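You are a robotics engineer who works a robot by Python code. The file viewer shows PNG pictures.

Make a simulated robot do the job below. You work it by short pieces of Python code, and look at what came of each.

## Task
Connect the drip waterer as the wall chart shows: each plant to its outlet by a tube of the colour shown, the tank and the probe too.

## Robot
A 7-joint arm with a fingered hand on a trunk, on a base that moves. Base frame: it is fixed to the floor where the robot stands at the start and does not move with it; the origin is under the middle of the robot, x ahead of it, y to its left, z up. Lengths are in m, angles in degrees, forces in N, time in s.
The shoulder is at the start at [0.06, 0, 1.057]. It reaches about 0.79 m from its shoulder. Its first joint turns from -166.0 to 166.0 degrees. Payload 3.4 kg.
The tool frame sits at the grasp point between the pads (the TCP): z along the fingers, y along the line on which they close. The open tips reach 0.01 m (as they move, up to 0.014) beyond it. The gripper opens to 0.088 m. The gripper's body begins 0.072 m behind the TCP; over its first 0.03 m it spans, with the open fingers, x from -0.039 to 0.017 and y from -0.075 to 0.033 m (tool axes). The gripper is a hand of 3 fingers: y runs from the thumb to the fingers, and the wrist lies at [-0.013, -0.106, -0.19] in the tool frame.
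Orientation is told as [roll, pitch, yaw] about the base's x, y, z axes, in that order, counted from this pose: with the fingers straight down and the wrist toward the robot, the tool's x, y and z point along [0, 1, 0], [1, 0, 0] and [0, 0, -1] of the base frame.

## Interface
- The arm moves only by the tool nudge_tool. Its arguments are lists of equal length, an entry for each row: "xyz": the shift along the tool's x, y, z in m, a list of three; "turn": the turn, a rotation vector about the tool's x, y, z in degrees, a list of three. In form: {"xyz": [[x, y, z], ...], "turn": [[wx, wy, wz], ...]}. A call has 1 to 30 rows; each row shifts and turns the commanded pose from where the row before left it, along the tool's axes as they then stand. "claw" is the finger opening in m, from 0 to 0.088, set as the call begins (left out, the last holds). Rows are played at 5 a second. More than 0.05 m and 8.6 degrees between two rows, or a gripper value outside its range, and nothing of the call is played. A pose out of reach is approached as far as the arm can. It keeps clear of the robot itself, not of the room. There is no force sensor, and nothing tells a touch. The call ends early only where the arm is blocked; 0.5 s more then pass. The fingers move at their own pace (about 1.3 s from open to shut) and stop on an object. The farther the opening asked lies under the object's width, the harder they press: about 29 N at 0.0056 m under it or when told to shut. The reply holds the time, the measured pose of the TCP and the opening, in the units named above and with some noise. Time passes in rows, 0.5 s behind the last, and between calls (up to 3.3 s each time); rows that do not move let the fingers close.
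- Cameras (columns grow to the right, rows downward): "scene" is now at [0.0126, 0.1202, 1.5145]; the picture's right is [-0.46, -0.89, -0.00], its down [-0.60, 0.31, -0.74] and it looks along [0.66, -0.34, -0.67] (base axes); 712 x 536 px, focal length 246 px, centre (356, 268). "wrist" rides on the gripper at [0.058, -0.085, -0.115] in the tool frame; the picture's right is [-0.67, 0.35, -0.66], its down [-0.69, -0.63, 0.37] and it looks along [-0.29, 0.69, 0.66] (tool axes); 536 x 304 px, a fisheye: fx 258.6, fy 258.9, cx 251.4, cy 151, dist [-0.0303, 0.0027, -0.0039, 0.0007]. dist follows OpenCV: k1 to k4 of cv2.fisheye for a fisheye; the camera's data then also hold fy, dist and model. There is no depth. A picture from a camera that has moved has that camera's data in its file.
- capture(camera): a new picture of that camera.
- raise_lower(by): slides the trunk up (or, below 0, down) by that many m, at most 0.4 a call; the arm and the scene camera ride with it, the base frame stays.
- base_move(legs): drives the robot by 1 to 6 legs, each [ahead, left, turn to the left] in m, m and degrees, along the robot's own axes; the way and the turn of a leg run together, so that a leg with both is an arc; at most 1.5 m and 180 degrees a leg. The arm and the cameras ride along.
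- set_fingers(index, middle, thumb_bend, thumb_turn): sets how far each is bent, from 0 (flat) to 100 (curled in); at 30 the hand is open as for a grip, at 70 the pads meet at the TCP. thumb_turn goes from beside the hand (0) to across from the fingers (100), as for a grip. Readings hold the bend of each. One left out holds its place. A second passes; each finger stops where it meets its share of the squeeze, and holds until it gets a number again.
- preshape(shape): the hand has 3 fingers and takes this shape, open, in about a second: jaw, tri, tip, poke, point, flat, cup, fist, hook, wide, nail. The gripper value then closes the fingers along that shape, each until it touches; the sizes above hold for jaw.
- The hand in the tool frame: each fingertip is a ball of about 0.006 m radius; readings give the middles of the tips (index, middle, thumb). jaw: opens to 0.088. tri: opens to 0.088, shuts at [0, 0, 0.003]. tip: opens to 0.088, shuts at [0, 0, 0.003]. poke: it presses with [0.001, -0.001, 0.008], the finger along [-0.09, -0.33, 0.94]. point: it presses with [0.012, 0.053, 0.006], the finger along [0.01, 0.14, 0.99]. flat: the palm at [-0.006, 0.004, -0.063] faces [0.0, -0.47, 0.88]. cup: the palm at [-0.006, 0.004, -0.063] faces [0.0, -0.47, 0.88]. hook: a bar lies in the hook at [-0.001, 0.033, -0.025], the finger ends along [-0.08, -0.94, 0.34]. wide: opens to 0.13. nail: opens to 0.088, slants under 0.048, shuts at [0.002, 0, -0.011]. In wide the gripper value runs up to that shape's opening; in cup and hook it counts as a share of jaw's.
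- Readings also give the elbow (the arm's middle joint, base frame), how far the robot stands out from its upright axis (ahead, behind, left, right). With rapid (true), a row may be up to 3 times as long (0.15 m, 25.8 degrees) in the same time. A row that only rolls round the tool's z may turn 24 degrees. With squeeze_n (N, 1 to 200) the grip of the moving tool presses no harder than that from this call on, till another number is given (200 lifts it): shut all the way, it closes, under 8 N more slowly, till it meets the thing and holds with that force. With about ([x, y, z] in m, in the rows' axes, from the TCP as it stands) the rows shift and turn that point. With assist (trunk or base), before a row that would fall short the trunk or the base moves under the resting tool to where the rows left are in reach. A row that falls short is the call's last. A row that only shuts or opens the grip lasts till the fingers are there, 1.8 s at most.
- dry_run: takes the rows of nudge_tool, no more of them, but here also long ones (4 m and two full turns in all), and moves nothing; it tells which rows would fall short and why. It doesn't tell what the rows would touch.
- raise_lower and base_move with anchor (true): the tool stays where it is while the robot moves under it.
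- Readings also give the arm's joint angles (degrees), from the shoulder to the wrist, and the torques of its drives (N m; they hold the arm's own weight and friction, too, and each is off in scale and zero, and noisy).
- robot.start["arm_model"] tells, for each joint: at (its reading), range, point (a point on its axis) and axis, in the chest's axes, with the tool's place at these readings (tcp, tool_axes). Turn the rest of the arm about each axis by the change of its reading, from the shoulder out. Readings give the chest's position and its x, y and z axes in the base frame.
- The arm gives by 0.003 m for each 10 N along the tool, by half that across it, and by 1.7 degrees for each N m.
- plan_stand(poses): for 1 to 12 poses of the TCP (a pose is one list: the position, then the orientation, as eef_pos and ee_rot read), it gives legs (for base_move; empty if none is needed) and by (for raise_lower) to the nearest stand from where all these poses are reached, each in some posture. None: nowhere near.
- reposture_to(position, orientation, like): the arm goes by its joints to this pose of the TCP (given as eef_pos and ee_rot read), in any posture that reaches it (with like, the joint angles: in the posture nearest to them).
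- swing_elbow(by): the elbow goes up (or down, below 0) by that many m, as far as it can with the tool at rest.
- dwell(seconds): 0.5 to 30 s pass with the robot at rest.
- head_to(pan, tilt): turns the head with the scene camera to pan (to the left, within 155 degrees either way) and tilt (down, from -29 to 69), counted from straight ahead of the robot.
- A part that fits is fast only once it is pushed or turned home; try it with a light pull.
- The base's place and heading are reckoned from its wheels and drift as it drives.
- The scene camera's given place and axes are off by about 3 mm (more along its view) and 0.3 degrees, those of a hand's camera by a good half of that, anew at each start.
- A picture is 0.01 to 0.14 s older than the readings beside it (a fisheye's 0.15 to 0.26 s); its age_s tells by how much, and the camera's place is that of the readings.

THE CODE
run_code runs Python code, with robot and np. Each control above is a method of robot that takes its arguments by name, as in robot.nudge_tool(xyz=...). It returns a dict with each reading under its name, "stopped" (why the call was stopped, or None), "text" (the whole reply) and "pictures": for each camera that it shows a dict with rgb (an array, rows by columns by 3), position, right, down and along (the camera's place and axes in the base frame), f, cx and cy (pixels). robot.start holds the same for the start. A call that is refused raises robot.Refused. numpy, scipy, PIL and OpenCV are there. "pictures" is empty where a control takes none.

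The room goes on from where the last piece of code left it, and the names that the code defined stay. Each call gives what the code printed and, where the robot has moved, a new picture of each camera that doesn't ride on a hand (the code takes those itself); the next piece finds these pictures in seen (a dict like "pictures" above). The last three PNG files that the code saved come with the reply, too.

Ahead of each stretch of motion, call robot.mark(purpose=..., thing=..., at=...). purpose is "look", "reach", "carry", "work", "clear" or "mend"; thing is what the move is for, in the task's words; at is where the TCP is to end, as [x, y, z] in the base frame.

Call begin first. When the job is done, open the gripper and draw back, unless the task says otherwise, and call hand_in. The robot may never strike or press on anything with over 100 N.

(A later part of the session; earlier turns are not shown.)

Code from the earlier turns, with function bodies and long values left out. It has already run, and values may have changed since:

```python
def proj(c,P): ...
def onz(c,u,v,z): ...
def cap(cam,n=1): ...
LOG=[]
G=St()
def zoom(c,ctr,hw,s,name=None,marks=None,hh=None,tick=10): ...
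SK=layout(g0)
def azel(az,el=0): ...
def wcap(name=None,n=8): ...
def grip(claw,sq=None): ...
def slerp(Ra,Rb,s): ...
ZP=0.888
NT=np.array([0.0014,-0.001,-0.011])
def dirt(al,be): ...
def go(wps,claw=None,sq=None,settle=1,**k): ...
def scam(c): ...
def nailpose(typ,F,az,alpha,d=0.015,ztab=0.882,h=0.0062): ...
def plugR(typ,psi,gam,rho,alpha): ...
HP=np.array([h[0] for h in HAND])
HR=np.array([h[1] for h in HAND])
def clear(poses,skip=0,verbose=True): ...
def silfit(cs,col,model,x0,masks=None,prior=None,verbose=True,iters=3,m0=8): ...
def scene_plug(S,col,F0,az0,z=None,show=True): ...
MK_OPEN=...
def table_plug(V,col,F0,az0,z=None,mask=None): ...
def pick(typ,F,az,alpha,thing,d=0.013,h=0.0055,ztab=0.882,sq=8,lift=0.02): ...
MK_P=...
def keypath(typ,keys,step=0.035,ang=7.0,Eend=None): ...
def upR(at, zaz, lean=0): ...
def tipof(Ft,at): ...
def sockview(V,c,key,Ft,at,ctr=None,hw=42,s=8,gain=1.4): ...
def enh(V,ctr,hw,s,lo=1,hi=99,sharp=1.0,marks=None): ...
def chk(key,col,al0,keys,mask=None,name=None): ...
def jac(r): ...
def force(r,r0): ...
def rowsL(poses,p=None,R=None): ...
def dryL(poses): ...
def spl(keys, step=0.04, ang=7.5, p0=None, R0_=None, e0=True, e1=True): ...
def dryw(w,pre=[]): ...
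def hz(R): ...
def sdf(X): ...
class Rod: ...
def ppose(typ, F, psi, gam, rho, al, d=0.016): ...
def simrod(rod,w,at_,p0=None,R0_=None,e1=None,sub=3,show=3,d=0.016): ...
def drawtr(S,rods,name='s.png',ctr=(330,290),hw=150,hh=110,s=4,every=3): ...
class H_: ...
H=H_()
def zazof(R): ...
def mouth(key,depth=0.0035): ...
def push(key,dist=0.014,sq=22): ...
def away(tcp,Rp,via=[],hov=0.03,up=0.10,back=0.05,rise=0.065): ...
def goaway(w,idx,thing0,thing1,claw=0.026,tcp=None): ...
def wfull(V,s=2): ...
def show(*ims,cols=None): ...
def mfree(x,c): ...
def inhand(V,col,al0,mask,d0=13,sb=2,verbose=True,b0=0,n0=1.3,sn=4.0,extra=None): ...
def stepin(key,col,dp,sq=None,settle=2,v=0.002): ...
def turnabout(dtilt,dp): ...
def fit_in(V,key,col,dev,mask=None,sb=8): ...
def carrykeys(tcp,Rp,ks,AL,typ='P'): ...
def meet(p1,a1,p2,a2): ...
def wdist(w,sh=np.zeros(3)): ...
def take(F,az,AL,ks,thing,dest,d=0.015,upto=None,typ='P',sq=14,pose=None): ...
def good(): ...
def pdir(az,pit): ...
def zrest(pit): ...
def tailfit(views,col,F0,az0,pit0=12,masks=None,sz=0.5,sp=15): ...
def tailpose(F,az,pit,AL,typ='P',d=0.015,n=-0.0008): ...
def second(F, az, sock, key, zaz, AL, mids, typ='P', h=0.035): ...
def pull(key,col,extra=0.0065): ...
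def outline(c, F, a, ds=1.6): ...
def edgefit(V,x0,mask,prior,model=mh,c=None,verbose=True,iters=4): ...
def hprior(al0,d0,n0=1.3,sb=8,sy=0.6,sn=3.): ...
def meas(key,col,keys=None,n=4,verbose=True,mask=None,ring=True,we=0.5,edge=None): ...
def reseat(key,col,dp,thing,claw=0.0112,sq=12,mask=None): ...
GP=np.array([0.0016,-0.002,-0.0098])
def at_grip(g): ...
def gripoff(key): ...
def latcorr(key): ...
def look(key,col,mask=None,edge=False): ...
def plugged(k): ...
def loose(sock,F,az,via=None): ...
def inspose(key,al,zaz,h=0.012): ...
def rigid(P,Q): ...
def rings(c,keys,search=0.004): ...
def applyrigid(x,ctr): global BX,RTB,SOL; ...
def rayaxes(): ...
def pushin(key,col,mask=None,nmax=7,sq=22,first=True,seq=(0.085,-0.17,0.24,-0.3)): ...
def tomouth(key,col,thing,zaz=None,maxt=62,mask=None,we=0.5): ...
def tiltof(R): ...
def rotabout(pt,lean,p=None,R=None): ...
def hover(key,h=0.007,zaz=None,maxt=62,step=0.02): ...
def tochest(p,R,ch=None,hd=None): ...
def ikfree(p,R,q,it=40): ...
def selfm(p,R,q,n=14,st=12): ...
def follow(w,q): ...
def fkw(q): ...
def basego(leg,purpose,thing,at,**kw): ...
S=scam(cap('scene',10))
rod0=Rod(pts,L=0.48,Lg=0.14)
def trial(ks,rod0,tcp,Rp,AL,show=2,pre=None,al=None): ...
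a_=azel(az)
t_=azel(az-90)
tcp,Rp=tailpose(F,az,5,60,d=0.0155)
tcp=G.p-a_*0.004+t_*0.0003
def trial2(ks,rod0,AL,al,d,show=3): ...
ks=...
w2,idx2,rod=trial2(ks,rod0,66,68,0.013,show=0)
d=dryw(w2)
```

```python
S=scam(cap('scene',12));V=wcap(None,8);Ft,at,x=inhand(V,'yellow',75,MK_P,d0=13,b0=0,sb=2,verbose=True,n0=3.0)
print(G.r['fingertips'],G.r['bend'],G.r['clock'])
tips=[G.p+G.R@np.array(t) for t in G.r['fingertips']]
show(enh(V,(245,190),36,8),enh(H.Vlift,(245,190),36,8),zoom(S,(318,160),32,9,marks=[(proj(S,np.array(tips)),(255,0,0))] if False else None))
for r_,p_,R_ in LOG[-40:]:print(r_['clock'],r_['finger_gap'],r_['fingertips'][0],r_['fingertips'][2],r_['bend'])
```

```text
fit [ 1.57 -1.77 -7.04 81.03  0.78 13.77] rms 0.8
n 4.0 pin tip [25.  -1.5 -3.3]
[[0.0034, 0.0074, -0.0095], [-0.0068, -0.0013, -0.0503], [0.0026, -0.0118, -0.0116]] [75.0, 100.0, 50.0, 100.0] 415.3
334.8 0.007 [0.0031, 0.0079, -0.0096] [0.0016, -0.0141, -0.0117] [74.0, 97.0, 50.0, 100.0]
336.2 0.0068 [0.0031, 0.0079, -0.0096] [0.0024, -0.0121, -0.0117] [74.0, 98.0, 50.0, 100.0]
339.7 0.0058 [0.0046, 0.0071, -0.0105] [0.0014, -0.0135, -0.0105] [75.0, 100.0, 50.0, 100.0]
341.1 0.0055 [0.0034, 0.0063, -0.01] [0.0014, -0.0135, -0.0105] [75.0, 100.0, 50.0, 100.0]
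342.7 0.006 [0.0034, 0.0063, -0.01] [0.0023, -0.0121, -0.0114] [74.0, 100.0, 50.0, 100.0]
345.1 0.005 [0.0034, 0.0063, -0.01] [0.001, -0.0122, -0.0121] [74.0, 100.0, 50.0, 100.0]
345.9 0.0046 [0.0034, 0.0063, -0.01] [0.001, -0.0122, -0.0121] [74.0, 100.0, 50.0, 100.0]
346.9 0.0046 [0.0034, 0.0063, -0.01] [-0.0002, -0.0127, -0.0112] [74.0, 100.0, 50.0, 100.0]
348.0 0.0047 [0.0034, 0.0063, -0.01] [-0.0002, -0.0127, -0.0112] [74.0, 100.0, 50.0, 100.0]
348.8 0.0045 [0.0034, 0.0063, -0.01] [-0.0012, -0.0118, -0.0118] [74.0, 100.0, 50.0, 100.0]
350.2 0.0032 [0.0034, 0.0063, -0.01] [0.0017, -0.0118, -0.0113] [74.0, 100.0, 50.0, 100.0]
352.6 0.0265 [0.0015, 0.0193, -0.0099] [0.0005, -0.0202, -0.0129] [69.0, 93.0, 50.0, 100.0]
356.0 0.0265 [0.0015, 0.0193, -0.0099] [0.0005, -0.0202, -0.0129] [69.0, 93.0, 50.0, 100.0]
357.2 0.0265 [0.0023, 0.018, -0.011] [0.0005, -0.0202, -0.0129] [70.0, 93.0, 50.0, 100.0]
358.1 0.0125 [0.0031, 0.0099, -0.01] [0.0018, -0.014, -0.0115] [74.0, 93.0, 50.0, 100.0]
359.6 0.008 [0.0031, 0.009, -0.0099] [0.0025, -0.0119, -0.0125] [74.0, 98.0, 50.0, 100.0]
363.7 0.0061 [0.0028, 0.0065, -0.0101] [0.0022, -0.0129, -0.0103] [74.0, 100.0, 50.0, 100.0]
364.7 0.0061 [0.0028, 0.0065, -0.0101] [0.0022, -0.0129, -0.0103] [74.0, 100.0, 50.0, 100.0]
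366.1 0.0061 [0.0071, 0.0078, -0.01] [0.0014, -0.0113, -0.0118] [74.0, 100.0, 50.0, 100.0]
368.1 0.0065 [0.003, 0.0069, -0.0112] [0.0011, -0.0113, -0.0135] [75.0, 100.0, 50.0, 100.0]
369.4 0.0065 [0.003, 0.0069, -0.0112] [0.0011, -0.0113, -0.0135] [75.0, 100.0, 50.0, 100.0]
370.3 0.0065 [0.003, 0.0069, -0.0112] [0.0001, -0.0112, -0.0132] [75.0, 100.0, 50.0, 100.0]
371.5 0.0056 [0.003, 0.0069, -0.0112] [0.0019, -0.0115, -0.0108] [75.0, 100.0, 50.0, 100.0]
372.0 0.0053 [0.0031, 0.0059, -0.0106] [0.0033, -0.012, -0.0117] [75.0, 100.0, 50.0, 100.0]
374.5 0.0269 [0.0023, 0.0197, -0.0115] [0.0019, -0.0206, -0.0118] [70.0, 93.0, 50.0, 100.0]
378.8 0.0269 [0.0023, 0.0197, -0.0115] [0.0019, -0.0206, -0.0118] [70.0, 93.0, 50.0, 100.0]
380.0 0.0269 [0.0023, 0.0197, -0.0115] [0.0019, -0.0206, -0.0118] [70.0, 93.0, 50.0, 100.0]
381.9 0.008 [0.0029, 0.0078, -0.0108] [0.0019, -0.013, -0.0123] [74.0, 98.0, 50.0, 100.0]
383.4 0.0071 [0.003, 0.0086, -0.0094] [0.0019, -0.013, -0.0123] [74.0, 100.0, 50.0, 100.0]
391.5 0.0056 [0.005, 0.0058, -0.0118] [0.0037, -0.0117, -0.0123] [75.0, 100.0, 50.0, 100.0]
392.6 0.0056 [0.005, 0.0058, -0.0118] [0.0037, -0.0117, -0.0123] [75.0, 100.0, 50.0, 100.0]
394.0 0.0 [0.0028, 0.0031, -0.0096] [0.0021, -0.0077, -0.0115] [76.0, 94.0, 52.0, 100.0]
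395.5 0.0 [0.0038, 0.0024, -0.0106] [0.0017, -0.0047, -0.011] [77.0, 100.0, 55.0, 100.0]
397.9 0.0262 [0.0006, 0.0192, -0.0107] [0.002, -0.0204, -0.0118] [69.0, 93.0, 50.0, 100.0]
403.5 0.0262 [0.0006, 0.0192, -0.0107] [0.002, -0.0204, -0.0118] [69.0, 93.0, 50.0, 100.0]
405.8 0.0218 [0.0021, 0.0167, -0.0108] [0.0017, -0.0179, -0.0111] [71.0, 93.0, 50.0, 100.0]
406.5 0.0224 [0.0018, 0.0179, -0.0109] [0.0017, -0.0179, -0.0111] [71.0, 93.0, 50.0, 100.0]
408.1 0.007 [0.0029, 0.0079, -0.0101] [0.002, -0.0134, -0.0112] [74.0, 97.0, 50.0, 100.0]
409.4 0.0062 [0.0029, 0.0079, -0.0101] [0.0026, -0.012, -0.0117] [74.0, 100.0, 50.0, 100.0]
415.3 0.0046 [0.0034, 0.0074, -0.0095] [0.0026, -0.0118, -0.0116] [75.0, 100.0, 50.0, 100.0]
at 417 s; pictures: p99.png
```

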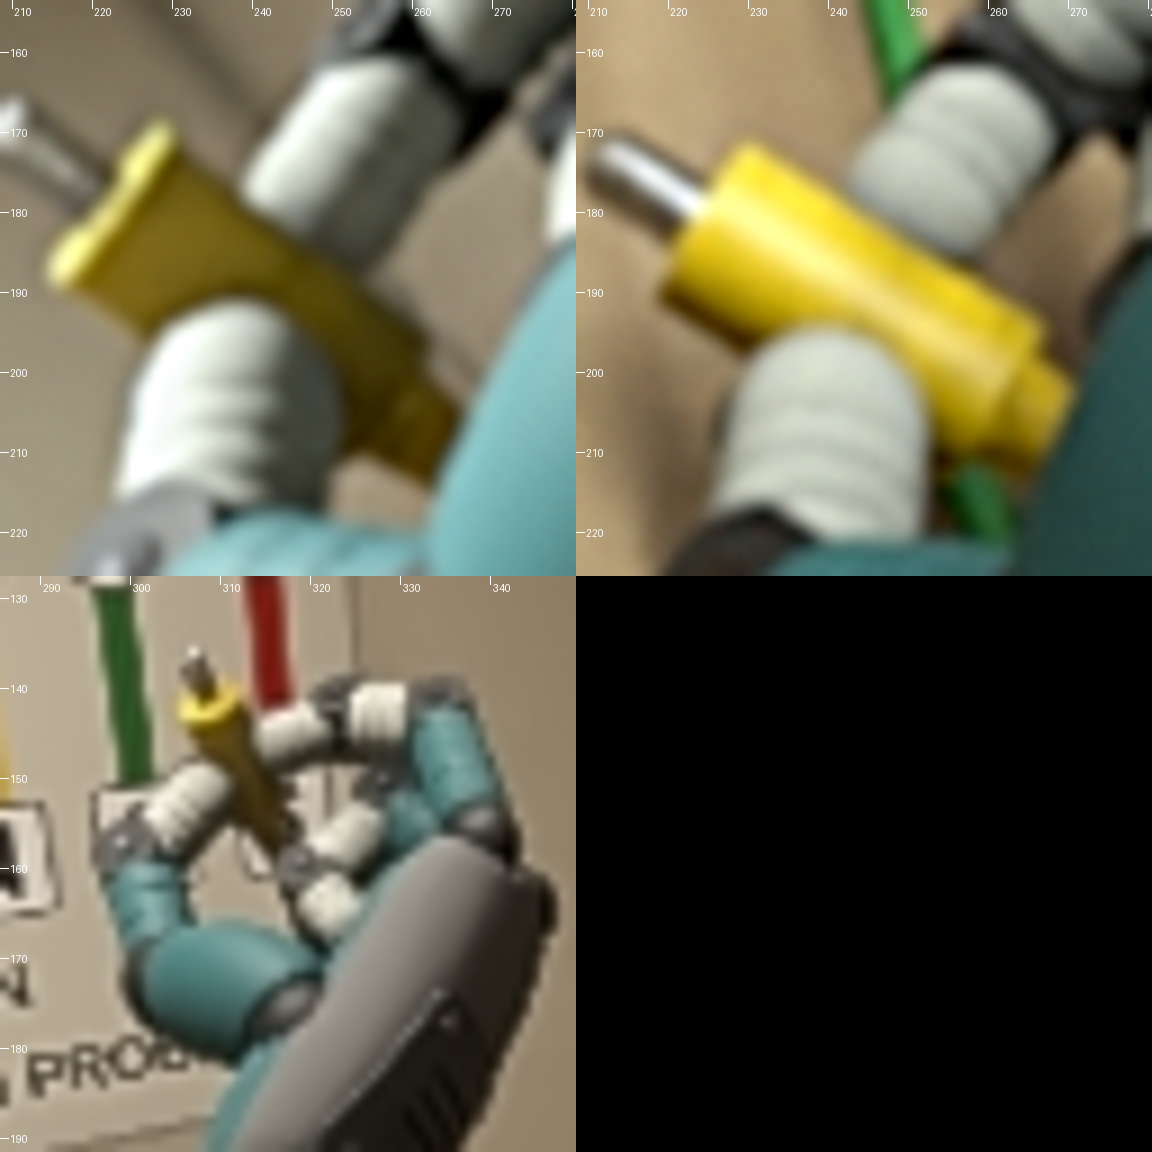

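```python
rodh=Rod([G.p+G.R@Ft,G.p+G.R@(Ft-at*0.05),(0.44,-0.52,1.15),(0.44,-0.52,0.92)],L=0.48,Lg=0.14)
for i in range(30):rodh.step((G.p+G.R@Ft,G.R@at),None)
print(rodh.tail())
ks=[((0.565,-0.47,1.335),35,-45,108,68),((0.655,-0.45,1.23),28,-5,128,66),((0.72,-0.435,1.115),24,48,136,64),(SK['F']+[-0.003,0,.040],21,88,137,62)]
w2,idx2,rod=trial2(ks,rodh,66,72,0.0135,show=2);d=dryw(w2);clear(w2[3:]);print(idx2)
def tubeclear(w,rod):
    o=[]
    for x,X in zip(w,rod.tr):
        P=x[0]+HP[10:]@x[1].T;D=np.linalg.norm(P[:,None]-X[None,3:],axis=2).min(1)-HR[10:];o.append((int(D.min()*1e3),int(D.argmin()+10)))
    return o
print(tubeclear(w2,rod))
```

```text
(array([ 0.458, -0.538,  0.914]), 282, -89)
1 [ 0.47 -0.5   1.38] wd 0.35 J6 -63 tail [ 0.447 -0.535  0.911] 232 -89 My -0 |M| 5
3 [ 0.49 -0.5   1.37] wd 0.39 J6 -94 tail [ 0.459 -0.532  0.905] 217 -89 My -1 |M| 6
5 [ 0.52 -0.49  1.36] wd 0.43 J6 -113 tail [ 0.473 -0.53   0.894] 214 -89 My -2 |M| 7
7 [ 0.54 -0.49  1.34] wd 0.47 J6 -119 tail [ 0.481 -0.528  0.887] 79 -87 My -2 |M| 6
9 [ 0.57 -0.48  1.32] wd 0.50 J6 -120 tail [ 0.481 -0.528  0.887] 65 -77 My -2 |M| 5
11 [ 0.6  -0.47  1.3 ] wd 0.51 J6 -117 tail [ 0.48  -0.528  0.887] 69 -67 My -2 |M| 5
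13 [ 0.63 -0.47  1.26] wd 0.50 J6 -112 tail [ 0.48  -0.528  0.887] 77 -61 My -2 |M| 6
15 [ 0.65 -0.46  1.23] wd 0.49 J6 -106 tail [ 0.48  -0.528  0.887] 84 -58 My -3 |M| 7
17 [ 0.67 -0.45  1.2 ] wd 0.48 J6 -97 tail [ 0.479 -0.528  0.887] 92 -58 My -4 |M| 9
19 [ 0.69 -0.45  1.18] wd 0.47 J6 -85 tail [ 0.479 -0.527  0.887] 104 -60 My -5 |M| 11
21 [ 0.71 -0.44  1.15] wd 0.46 J6 -71 tail [ 0.478 -0.528  0.887] 118 -60 My -6 |M| 12
23 [ 0.73 -0.44  1.11] wd 0.47 J6 -57 tail [ 0.476 -0.528  0.887] 131 -55 My -5 |M| 13
25 [ 0.75 -0.43  1.06] wd 0.48 J6 -41 tail [ 0.475 -0.528  0.887] 144 -44 My -4 |M| 14
27 [ 0.76 -0.42  1.  ] wd 0.51 J6 -25 tail [ 0.473 -0.529  0.887] 154 -28 My -2 |M| 15
28 [ 0.77 -0.42  0.98] wd 0.52 J6 -21 tail [ 0.472 -0.529  0.887] 157 -22 My -1 |M| 15
end [ 0.469 -0.531  0.887] 158 -20
29 rows (every 1): every row is in reach

clearance mm (row, ball): {}
[10, 16, 23, 29]
[(47, 11), (46, 11), (46, 11), (46, 11), (45, 11), (45, 11), (45, 11), (45, 11), (45, 11), (45, 11), (45, 11), (45, 11), (44, 11), (44, 11), (44, 11), (44, 11), (43, 11), (43, 11), (42, 11), (42, 11), (41, 11), (38, 15), (37, 15), (41, 15), (42, 11), (43, 11), (44, 11), (45, 11), (46, 11)]
at 417 s; pictures: scene
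```

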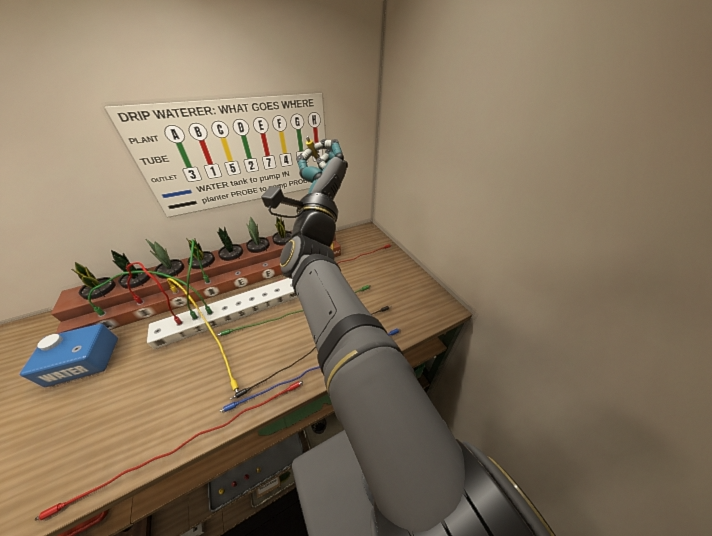

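```python
r=go(w2[:23],settle=0,ang=8.5)
V=wcap(None,4);Ft,at,x=inhand(V,'yellow',70,MK_P,d0=13.5,b0=0,sb=2,verbose=True,n0=3.0);show(wfull(V),enh(V,(245,190),36,8))
```

```text
t 422.5 cmd [ 0.7216 -0.44    1.1275] dev mm [ 3.8 -2.9  0.3] deg [-0.1 -0.2 -0.7] gap 0.0001 q [-21  45 -29  86 -18 -68 -34] elb [ 0.26 -0.4   1.22] tq [-0.42, -12.01, -2.11, -5.2, 0.53, -0.48, 0.0] chest z 1.0583
fit [  3.51  -1.62  -8.76 120.26  -0.26  15.19] rms 1.58
n 2.6 pin tip [ 25.3  -1.7 -21.5]
at 423 s; pictures: scene, p100.png
```

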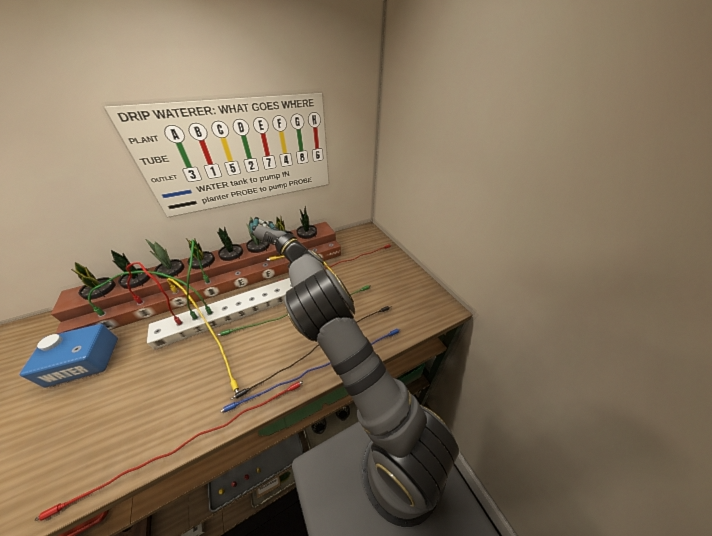

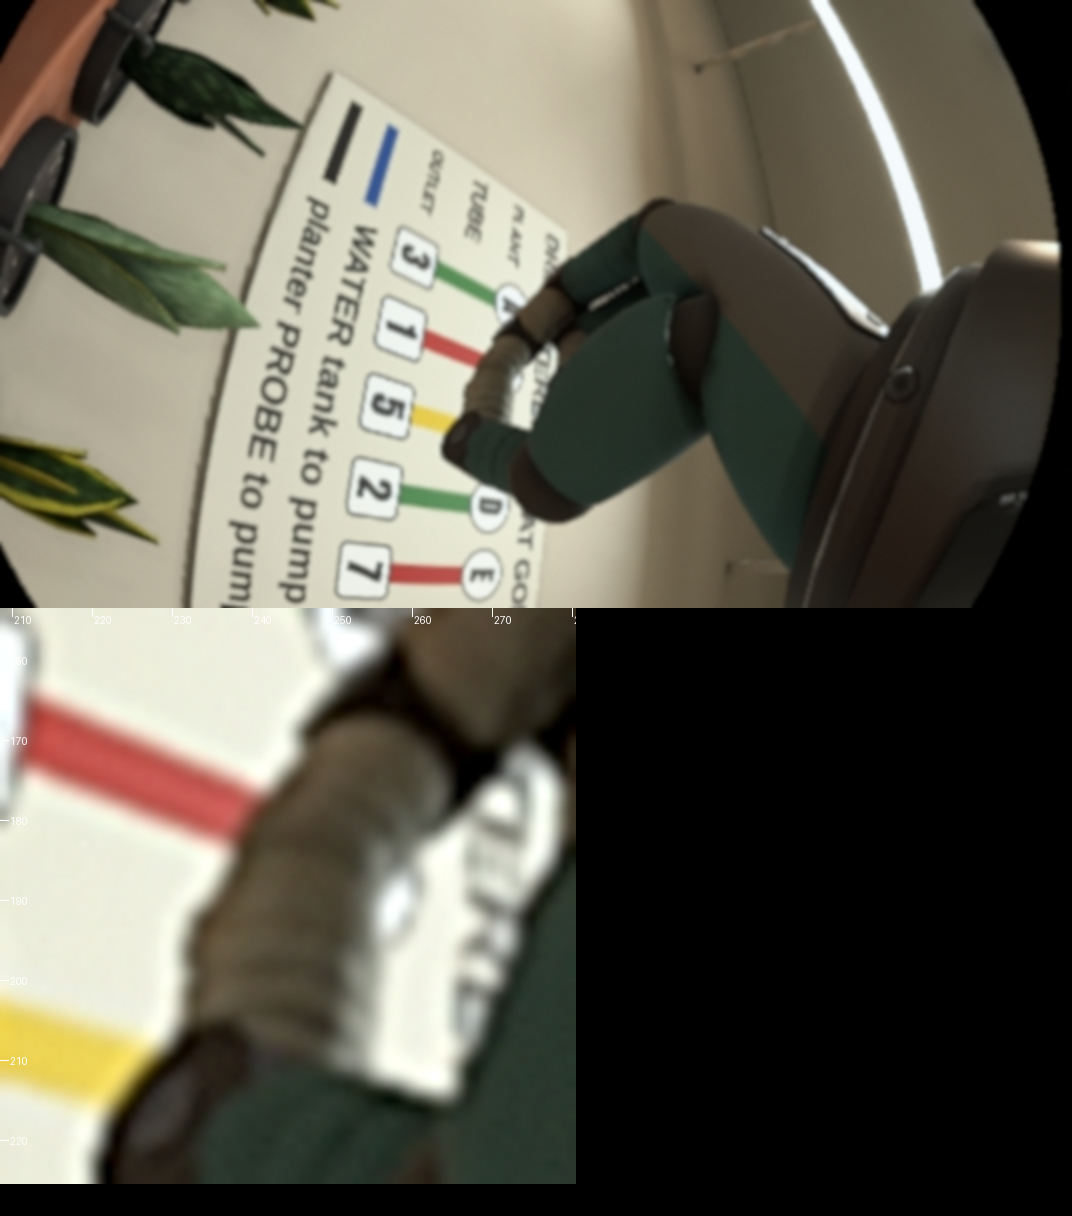

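```python
S=scam(cap('scene',8));show(zoom(S,(310,280),90,7,hh=70,tick=10))
```

```text
at 423 s; pictures: p101.png
```

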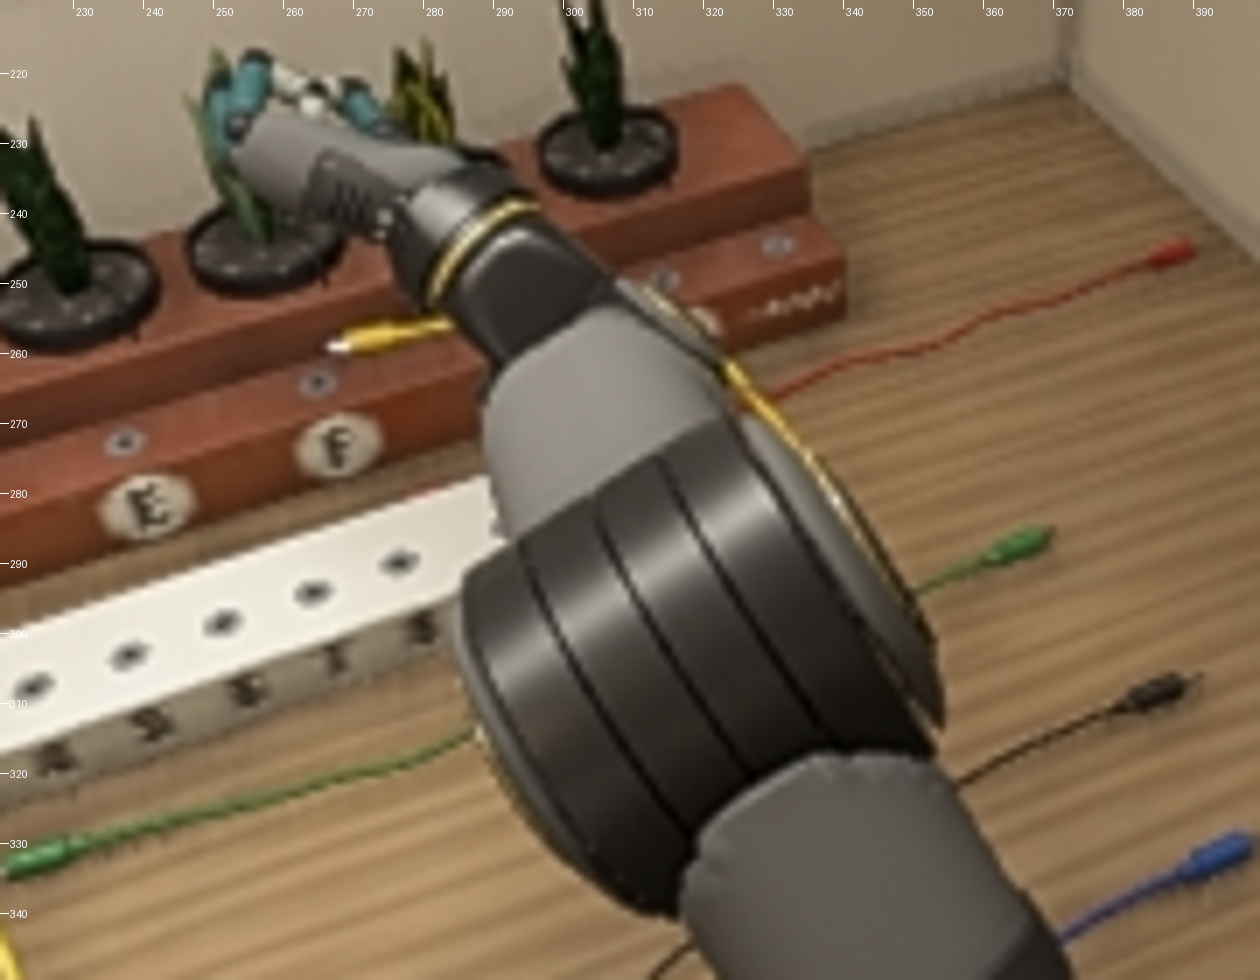

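```python
Fb=np.array([0.475,-0.52,ZP]);azb=140
tcp,Rp=nailpose('P',Fb,azb,60,d=0.015,h=0.0055)
keys=[((0.62,-0.45,1.13),slerp(G.R,Rp,0.45)),(tcp+[0.01,0,0.10],Rp)]
w,idx=spl(keys);d=dryw(w+[(tcp,Rp)]);clear(w);print(wdist(w).round(2));print(follow(w,G.r['joint angles'])[::3].round(0))
print([ (x[0]+x[1]@HP[15]).round(2).tolist() for x in w[::3]])
```

```text
19 rows (every 1): every row is in reach

clearance mm (row, ball): {}
[0.45 0.44 0.43 0.43 0.43 0.43 0.43 0.44 0.45 0.45 0.46 0.47 0.48 0.49 0.49 0.5  0.51 0.52]
[[ -22.   41.  -30.   90.  -21.  -66.  -31.]
 [ -23.   25.  -31.   98.  -45.  -48.   -5.]
 [ -22.   17.  -32.   96.  -81.  -42.   36.]
 [ -20.   18.  -36.   90. -105.  -55.   68.]
 [ -14.   27.  -38.   82. -112.  -75.   84.]
 [  -4.   41.  -37.   72. -114.  -93.   92.]]
[[0.51, -0.49, 1.08], [0.47, -0.5, 1.16], [0.45, -0.52, 1.22], [0.45, -0.55, 1.26], [0.47, -0.59, 1.24], [0.49, -0.65, 1.18]]
at 423 s; pictures: scene
```

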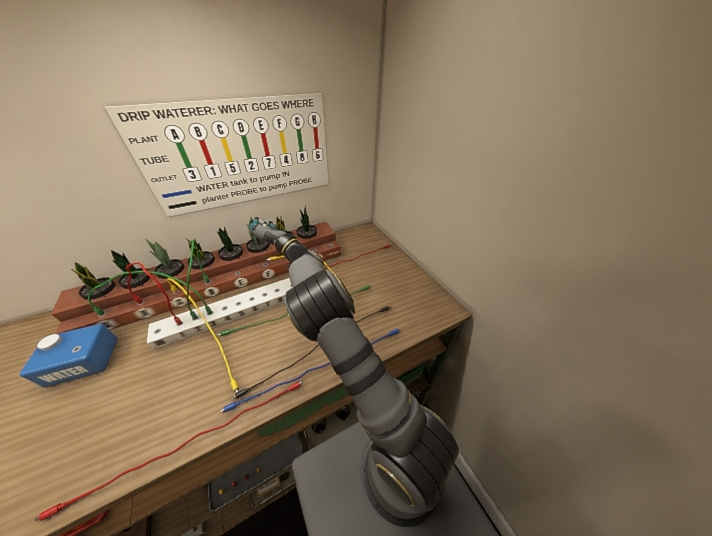

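```python
robot.mark(purpose='mend',thing='yellow tube that slipped (its plug on the table)',at=tcp.tolist())
r=go(w,claw=0.024,sq=8,settle=1,ang=8.5)
V=wcap();show(wfull(V))
```

```text
t 426.7 cmd [ 0.4938 -0.5261  0.9773] dev mm [ 3.3 -0.9  0.8] deg [-0.3 -0.  -0.6] gap 0.0239 q [   2   50  -34   64 -116 -100   96] elb [ 0.27 -0.49  1.2 ] tq [0.37, -11.6, -1.73, -5.24, 0.45, -0.35, 0.07] chest z 1.0583
at 427 s; pictures: scene, p102.png
```

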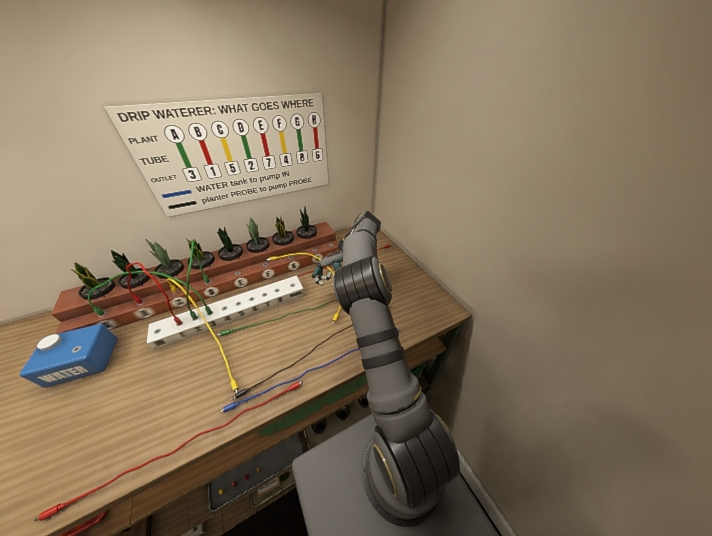

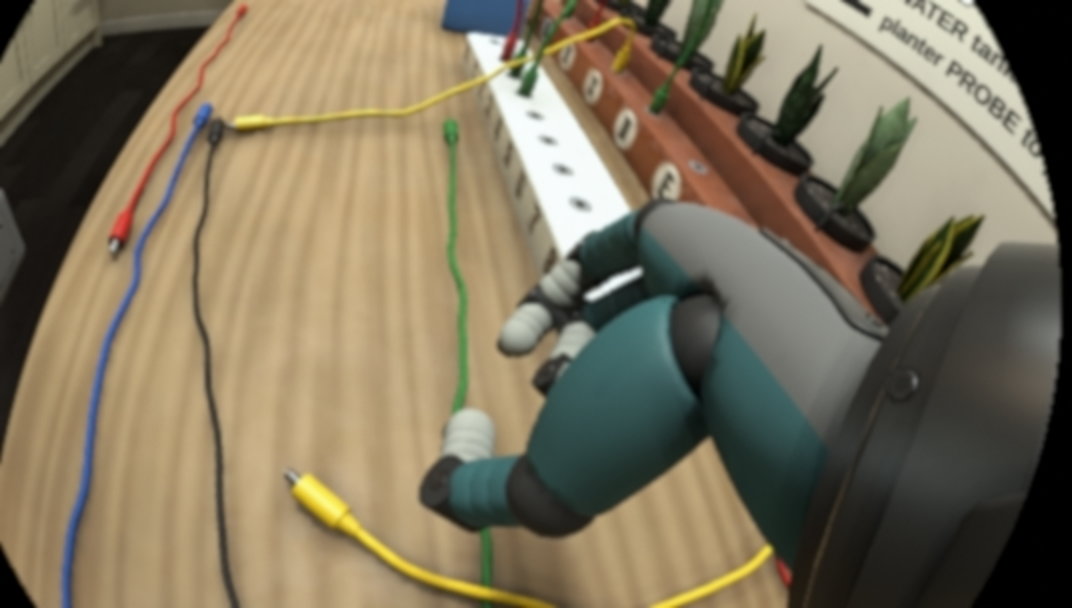

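```python
S=scam(cap('scene',8));F0=onz(V,149.5,241,ZP);F1=onz(V,168,258,ZP);az0=np.degrees(np.arctan2(*(F0-F1)[1::-1]));print(F0,az0)
F,az,pit,ims=tailfit([V,S],'yellow',F0,az0,pit0=3,masks=[MK_OPEN,None],sp=5);print(F,az,pit);show(*ims)
for uv in[(108,230),(110,270),(116,300)]:print('K',onz(V,*uv,0.884).round(3))
tcp,Rp=nailpose('P',F,az,56,d=0.015,h=0.0055);print(tcp,(tcp+Rp@HP[3]).round(3));dryw([(tcp+[0,0,0.03],Rp),(tcp,Rp)])
```

```text
[ 0.4356 -0.5092  0.888 ] 127.00733680952317
fit [ 436.73 -511.22  888.29  127.64    6.36] rms 0.98
[ 0.4367 -0.5112  0.8883] 127.63679157380288 6.3568153034447485
K [ 0.397 -0.493  0.884]
K [ 0.395 -0.531  0.884]
K [ 0.397 -0.558  0.884]
[ 0.4436 -0.5185  0.8776] [ 0.423 -0.541  0.886]
2 rows (every 1): every row is in reach
at 427 s; pictures: scene, p103.png
```

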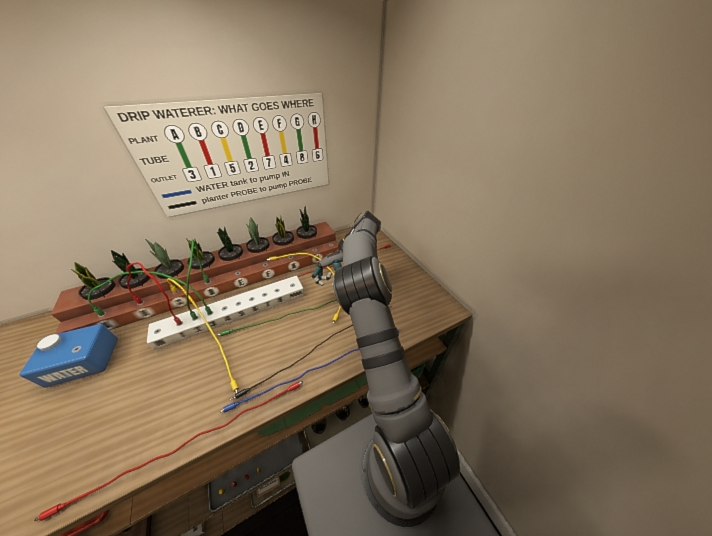

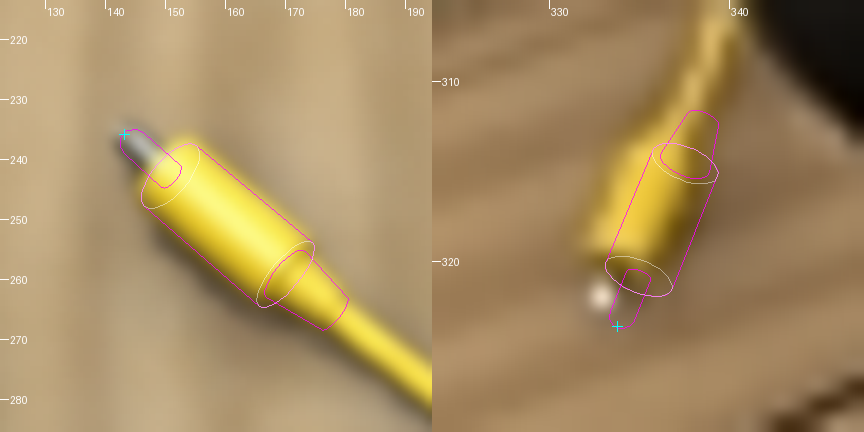

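```python
def pickp(F,az,AL,d=0.015,h=0.0055,roll=-3):
    R=plugR('P',az,0,roll,AL);gp=F-azel(az)*d;gp[2]=0.882+h;return gp-R@NT,R
tcp,Rp=pickp(F,az,56)
robot.mark(purpose='reach',thing='yellow tube for plant F',at=(tcp-[0,0,0.003]).tolist())
w,idx=spl([(tcp+[0,0,0.035],Rp),(tcp+[0,0,0.004],Rp,2.5)])
r0=go(w,settle=1,ang=8.5);V=wcap(None,3)
F2,az2,pit2,ims=tailfit([V],'yellow',F,az,pit0=3,masks=[MK_OPEN],sp=5);print(F2-F,az2)
dl=np.r_[(F2-F)[:2],0];dl*=min(1,0.003/np.linalg.norm(dl));ims=[enh(V,(240,195),40,6)]
for dz in(0,-0.002,-0.004,-0.006):
    r=go([(tcp+dl+[0,0,dz],Rp)],settle=1,quiet=True);Fz=force(r,r0)[0];V=wcap(None,3);ims.append(enh(V,(240,195),40,6))
    print(dz,'F',Fz.round(1),'dev',((np.array(r['eef_pos'])-G.p)*1e3).round(1),r['fingertips'][0],r['fingertips'][2],r['joint torques'])
    if Fz[2]>3.5:break
show(*ims)
```

```text
t 428.8 cmd [ 0.4432 -0.5189  0.8816] dev mm [ 2.8 -0.7 -0.9] deg [-0.1  0.  -0.5] gap 0.0239 q [  -2   49  -37   90 -111  -86   88] elb [ 0.27 -0.47  1.2 ] tq [-0.37, -11.14, -2.34, -3.9, 0.47, -0.32, 0.03] chest z 1.0587
fit [ 438.2  -509.75  888.32  124.96    5.46] rms 0.97
[0.0015 0.0015 0.    ] 124.9594372235025
0 F [0.6 0.1 0.5] dev [ 2.8 -0.3  0.3] [0.0017, 0.0182, -0.0114] [0.0017, -0.0189, -0.0114] [-0.11, -10.55, -2.33, -3.86, 0.31, -0.33, 0.03]
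-0.002 F [ 1.  -0.   3.6] dev [ 3.6 -0.3  0.2] [0.0017, 0.0182, -0.0114] [0.0017, -0.0189, -0.0114] [0.37, -8.9, -2.02, -3.54, -0.02, -0.03, -0.03]
at 430 s; pictures: scene, p104.png
```

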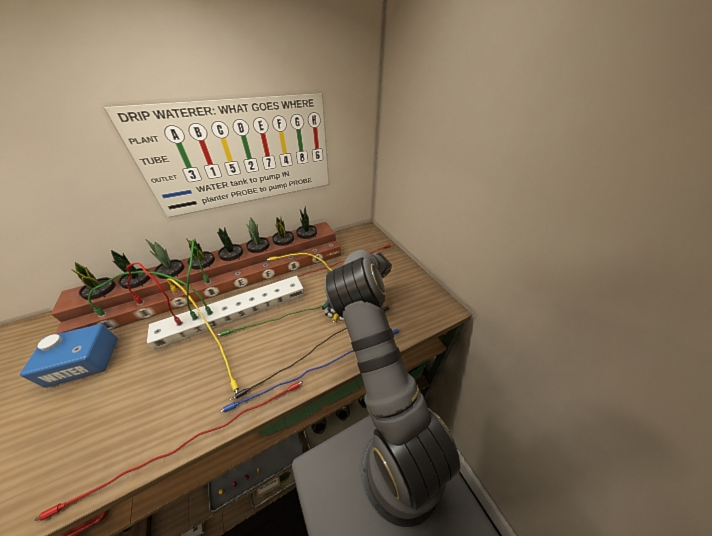

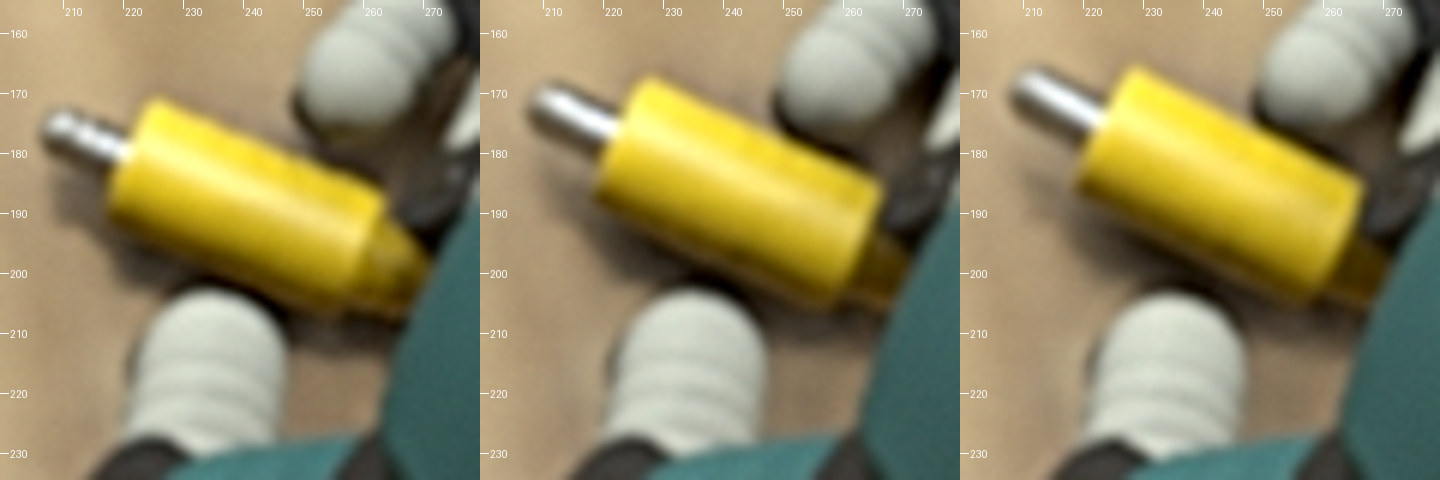

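```python
go([(G.p-[0,0,0.0008],Rp)],settle=0,quiet=True);r=grip(0.0,8);print(force(r,r0)[0].round(1));V1=wcap(None,3)
robot.mark(purpose='carry',thing='yellow tube to plant F',at=(SK['F']+[0,0,0.055]).tolist())
r=go([(G.p,None),(G.p+[0,0,0.022],Rp,0.0075)],settle=0)
H.Vlift=wcap(None,3);Ft,at,x=inhand(H.Vlift,'yellow',58,MK_P,d0=14,b0=0,sb=2,verbose=True,n0=0);show(enh(V1,(238,190),36,8),enh(H.Vlift,(238,190),36,8))
```

```text
t 433.2 gap 0.0088 tips [[0.0021, 0.008, -0.0102], [-0.007, -0.0037, -0.0448], [0.0016, -0.0134, -0.0125]] bend [74.0, 97.0, 50.0, 100.0] dev [2.5 0.3 1.6] tq [0.44, -9.42, -2.53, -3.01, -0.35, 0.0, -0.04]
[2.4 0.9 3.2]
t 434.5 cmd [ 0.4447 -0.5174  0.8968] dev mm [ 2.1 -0.1  0.2] deg [-0.2 -0.2 -0.6] gap 0.0088 q [  -3   48  -37   90 -112  -87   90] elb [ 0.26 -0.47  1.21] tq [-0.28, -11.17, -2.46, -4.37, 0.38, -0.42, 0.07] chest z 1.0571
fit [  3.43  -1.92 -12.87  56.6    2.28  14.42] rms 0.84
n -2.2 pin tip [23.8 -0.9  0.6]
at 435 s; pictures: scene, p105.png
```

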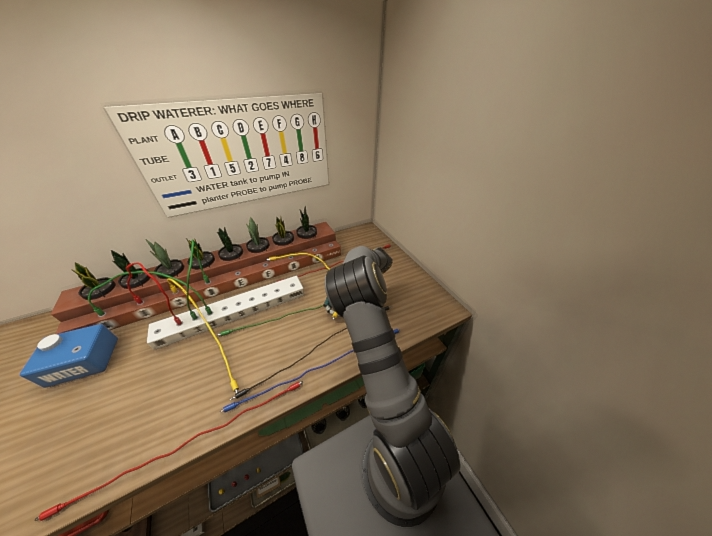

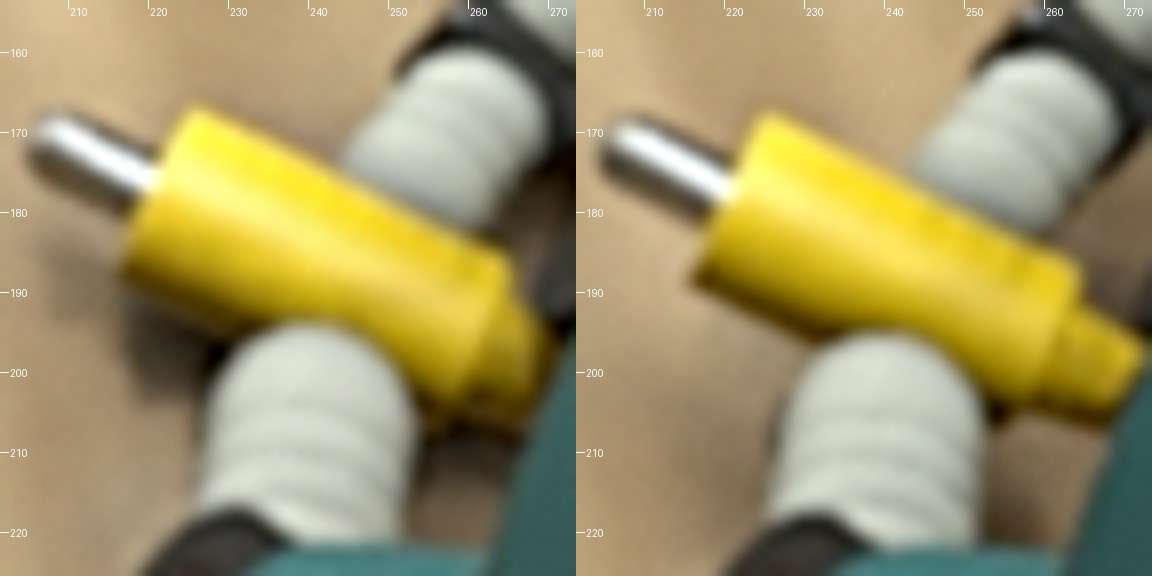

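```python
pts=[F+[0,0,0.022],F-azel(az)*0.03+[0,0,0.022],(0.51,-0.575,0.90),(0.61,-0.605,0.915),(0.71,-0.58,0.94),(0.77,-0.52,0.945),(0.782,-0.465,0.94),(0.782,-0.435,0.938)]
rod0=Rod(pts,L=0.48,Lg=0.14);print(rod0.len0)
for i in range(6):rod0.step((G.p+G.R@Ft,G.R@at),None)
ks=[((0.445,-0.50,1.0),122,-22,10),((0.45,-0.49,1.15),116,-48,36),((0.45,-0.495,1.30),102,-68,58),((0.45,-0.50,1.385),62,-68,72),((0.565,-0.47,1.335),35,-45,92),((0.66,-0.45,1.23),28,-5,107),((0.725,-0.435,1.11),24,48,120),(SK['F']+[-0.003,0,.040],21,88,127)]
w2,idx2,rod=trial2(ks,rod0,59,59,0.0145,show=4);d=dryw(w2);clear(w2[3:]);print(idx2)
if not d.get('would fall short'):
    r=go(w2[:idx2[0]],claw=0.0,sq=12,settle=0,ang=8.5)
    V=wcap(None,3);Ft,at,x=inhand(V,'yellow',58,MK_P,d0=14.5,b0=0,sb=2,verbose=True,n0=-1.5);show(enh(V,(238,190),36,8))
```

```text
0.4862025198715258
3 [ 0.45 -0.5   0.99] wd 0.45 J6 -104 tail [ 0.778 -0.434  0.936] 73 1 My 3 |M| 4
7 [ 0.46 -0.49  1.11] wd 0.40 J6 -107 tail [ 0.778 -0.436  0.937] 52 2 My 5 |M| 5
11 [ 0.46 -0.49  1.23] wd 0.33 J6 -92 tail [ 0.755 -0.452  0.937] 19 -7 My 6 |M| 6
15 [ 0.46 -0.5   1.31] wd 0.28 J6 -57 tail [ 0.618 -0.508  0.888] 8 -51 My 4 |M| 5
19 [ 0.46 -0.51  1.37] wd 0.30 J6 -47 tail [ 0.443 -0.531  0.899] 338 -89 My 2 |M| 4
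23 [ 0.48 -0.5   1.37] wd 0.34 J6 -76 tail [ 0.438 -0.535  0.903] 213 -89 My 1 |M| 6
27 [ 0.55 -0.49  1.34] wd 0.43 J6 -106 tail [ 0.463 -0.529  0.887] 113 -86 My -0 |M| 5
31 [ 0.62 -0.47  1.28] wd 0.46 J6 -105 tail [ 0.462 -0.529  0.887] 84 -67 My 1 |M| 5
35 [ 0.67 -0.46  1.21] wd 0.45 J6 -90 tail [ 0.461 -0.529  0.887] 104 -56 My 1 |M| 8
39 [ 0.71 -0.45  1.16] wd 0.45 J6 -66 tail [ 0.459 -0.529  0.887] 122 -57 My -1 |M| 11
43 [ 0.74 -0.44  1.08] wd 0.47 J6 -39 tail [ 0.456 -0.529  0.887] 144 -56 My -3 |M| 11
47 [ 0.77 -0.42  0.98] wd 0.52 J6 -4 tail [ 0.448 -0.531  0.887] 165 -34 My -2 |M| 13
end [ 0.441 -0.534  0.887] 169 -31
48 rows (every 2): every row is in reach

clearance mm (row, ball): {}
[4, 10, 15, 22, 29, 35, 43, 48]
t 436.5 cmd [ 0.4519 -0.5031  0.9937] dev mm [ 2.7 -2.  -0.1] deg [-0.4 -0.3 -0.7] gap 0.0076 q [   6   43  -32   90 -102 -103  102] elb [ 0.25 -0.49  1.23] tq [-0.25, -10.55, -1.7, -4.45, 0.65, -0.38, 0.01] chest z 1.0571
fit [  3.58  -1.89 -13.28  58.75   1.94  14.8 ] rms 0.64
n -2.7 pin tip [24.8 -1.  -0.4]
at 437 s; pictures: scene, p106.png
```

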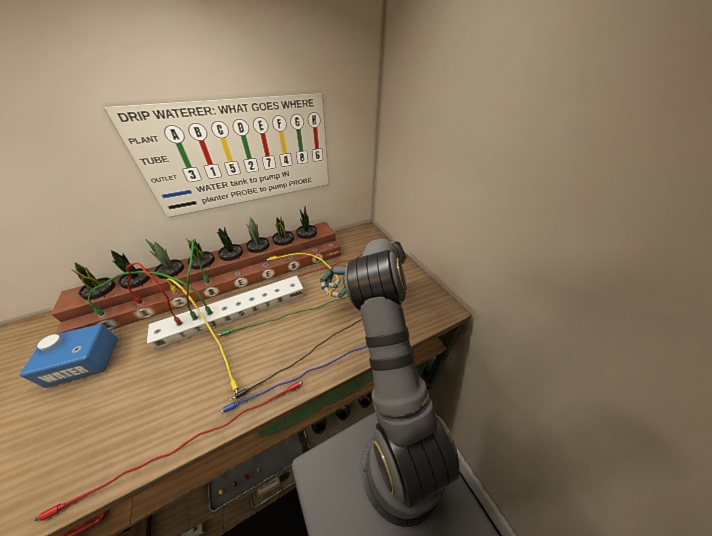

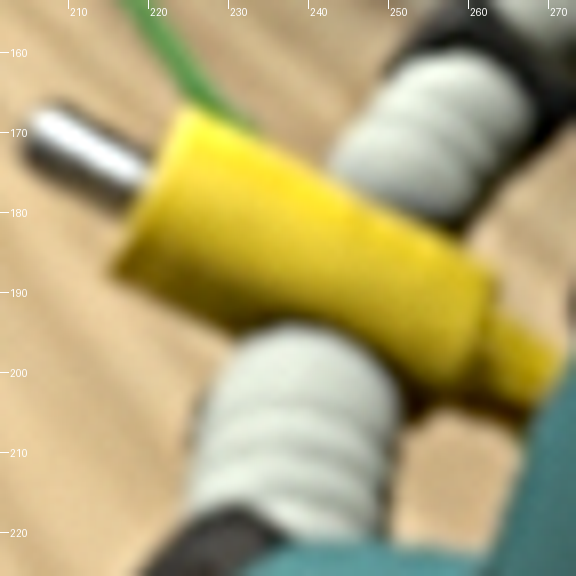

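```python
r=go(w2[idx2[0]:idx2[3]],settle=0,ang=8.5)
V=wcap(None,3);Ft,at,x=inhand(V,'yellow',58,MK_P,d0=14.5,b0=0,sb=2,verbose=True,n0=-2);show(enh(V,(238,190),36,8))
```

```text
t 441.5 cmd [ 0.457  -0.5072  1.3746] dev mm [ 0.5  2.  -0.6] deg [-0.1 -0.3 -0.4] gap 0.0077 q [ 16 -22  23 128  44 -60  45] elb [-0.   -0.39  1.31] tq [0.31, -2.33, -0.91, -6.6, -0.61, -0.37, 0.04] chest z 1.0567
fit [  2.56  -1.62 -12.83  78.86   1.11  16.59] rms 0.62
n -1.9 pin tip [28.6 -1.1 -7.7]
at 442 s; pictures: scene, p107.png
```

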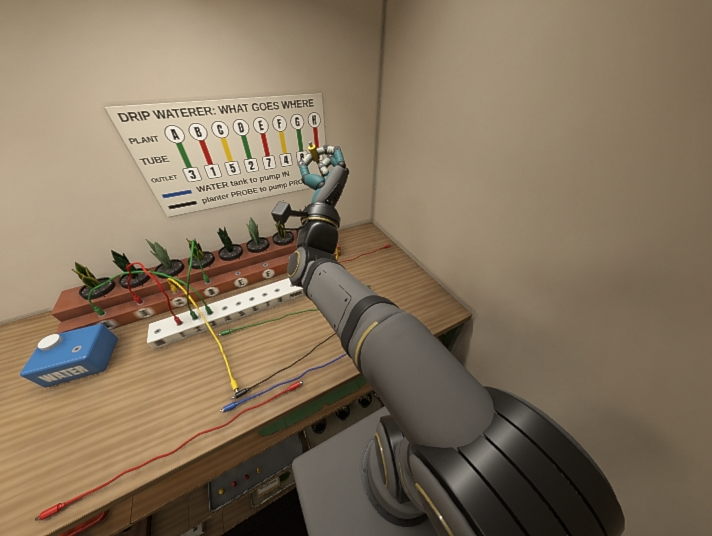

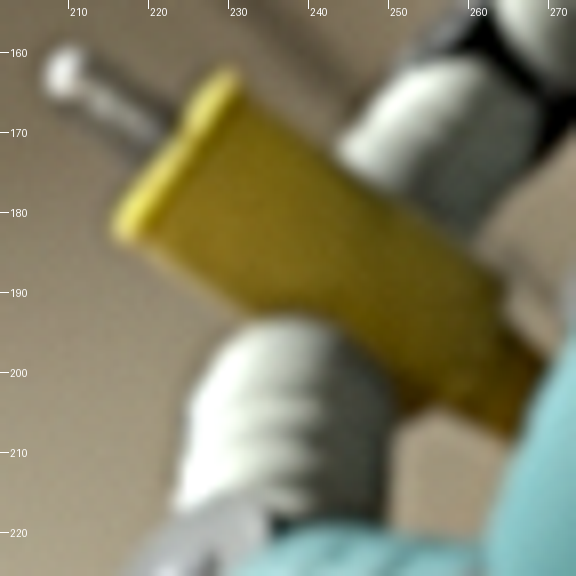

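```python
ks=[((0.565,-0.47,1.335),35,-45,104,64),((0.655,-0.45,1.23),28,-5,124,63),((0.72,-0.435,1.115),24,48,133,62),(SK['F']+[-0.003,0,.042],21,88,135,61)]
w2,idx2=spl([ppose('P',k[0],*k[1:5],d=0.016) for k in ks]);d=dryw(w2);clear(w2[3:])
if not d.get('would fall short'):
    r=go(w2[:idx2[2]],settle=0,ang=8.5)
    V=wcap(None,4);Ft,at,x=inhand(V,'yellow',68,MK_P,d0=16,b0=0,sb=2,verbose=True,n0=-1.5);show(wfull(V),enh(V,(238,190),36,8))
```

```text
29 rows (every 1): every row is in reach

clearance mm (row, ball): {}
t 450.3 cmd [ 0.7204 -0.4409  1.1285] dev mm [ 3.3 -3.5 -0.4] deg [-0.3 -0.4 -0.5] gap 0.0 q [-12  41 -16  87 -22 -63 -39] elb [ 0.25 -0.42  1.23] tq [-0.38, -11.67, -1.14, -6.21, 0.35, -0.46, 0.06] chest z 1.058
fit [ -1.87  -1.69 -20.42 113.36  -0.98  14.2 ] rms 0.87
n -10.3 pin tip [ 20.3  -2.1 -30. ]
at 450 s; pictures: scene, p108.png
```

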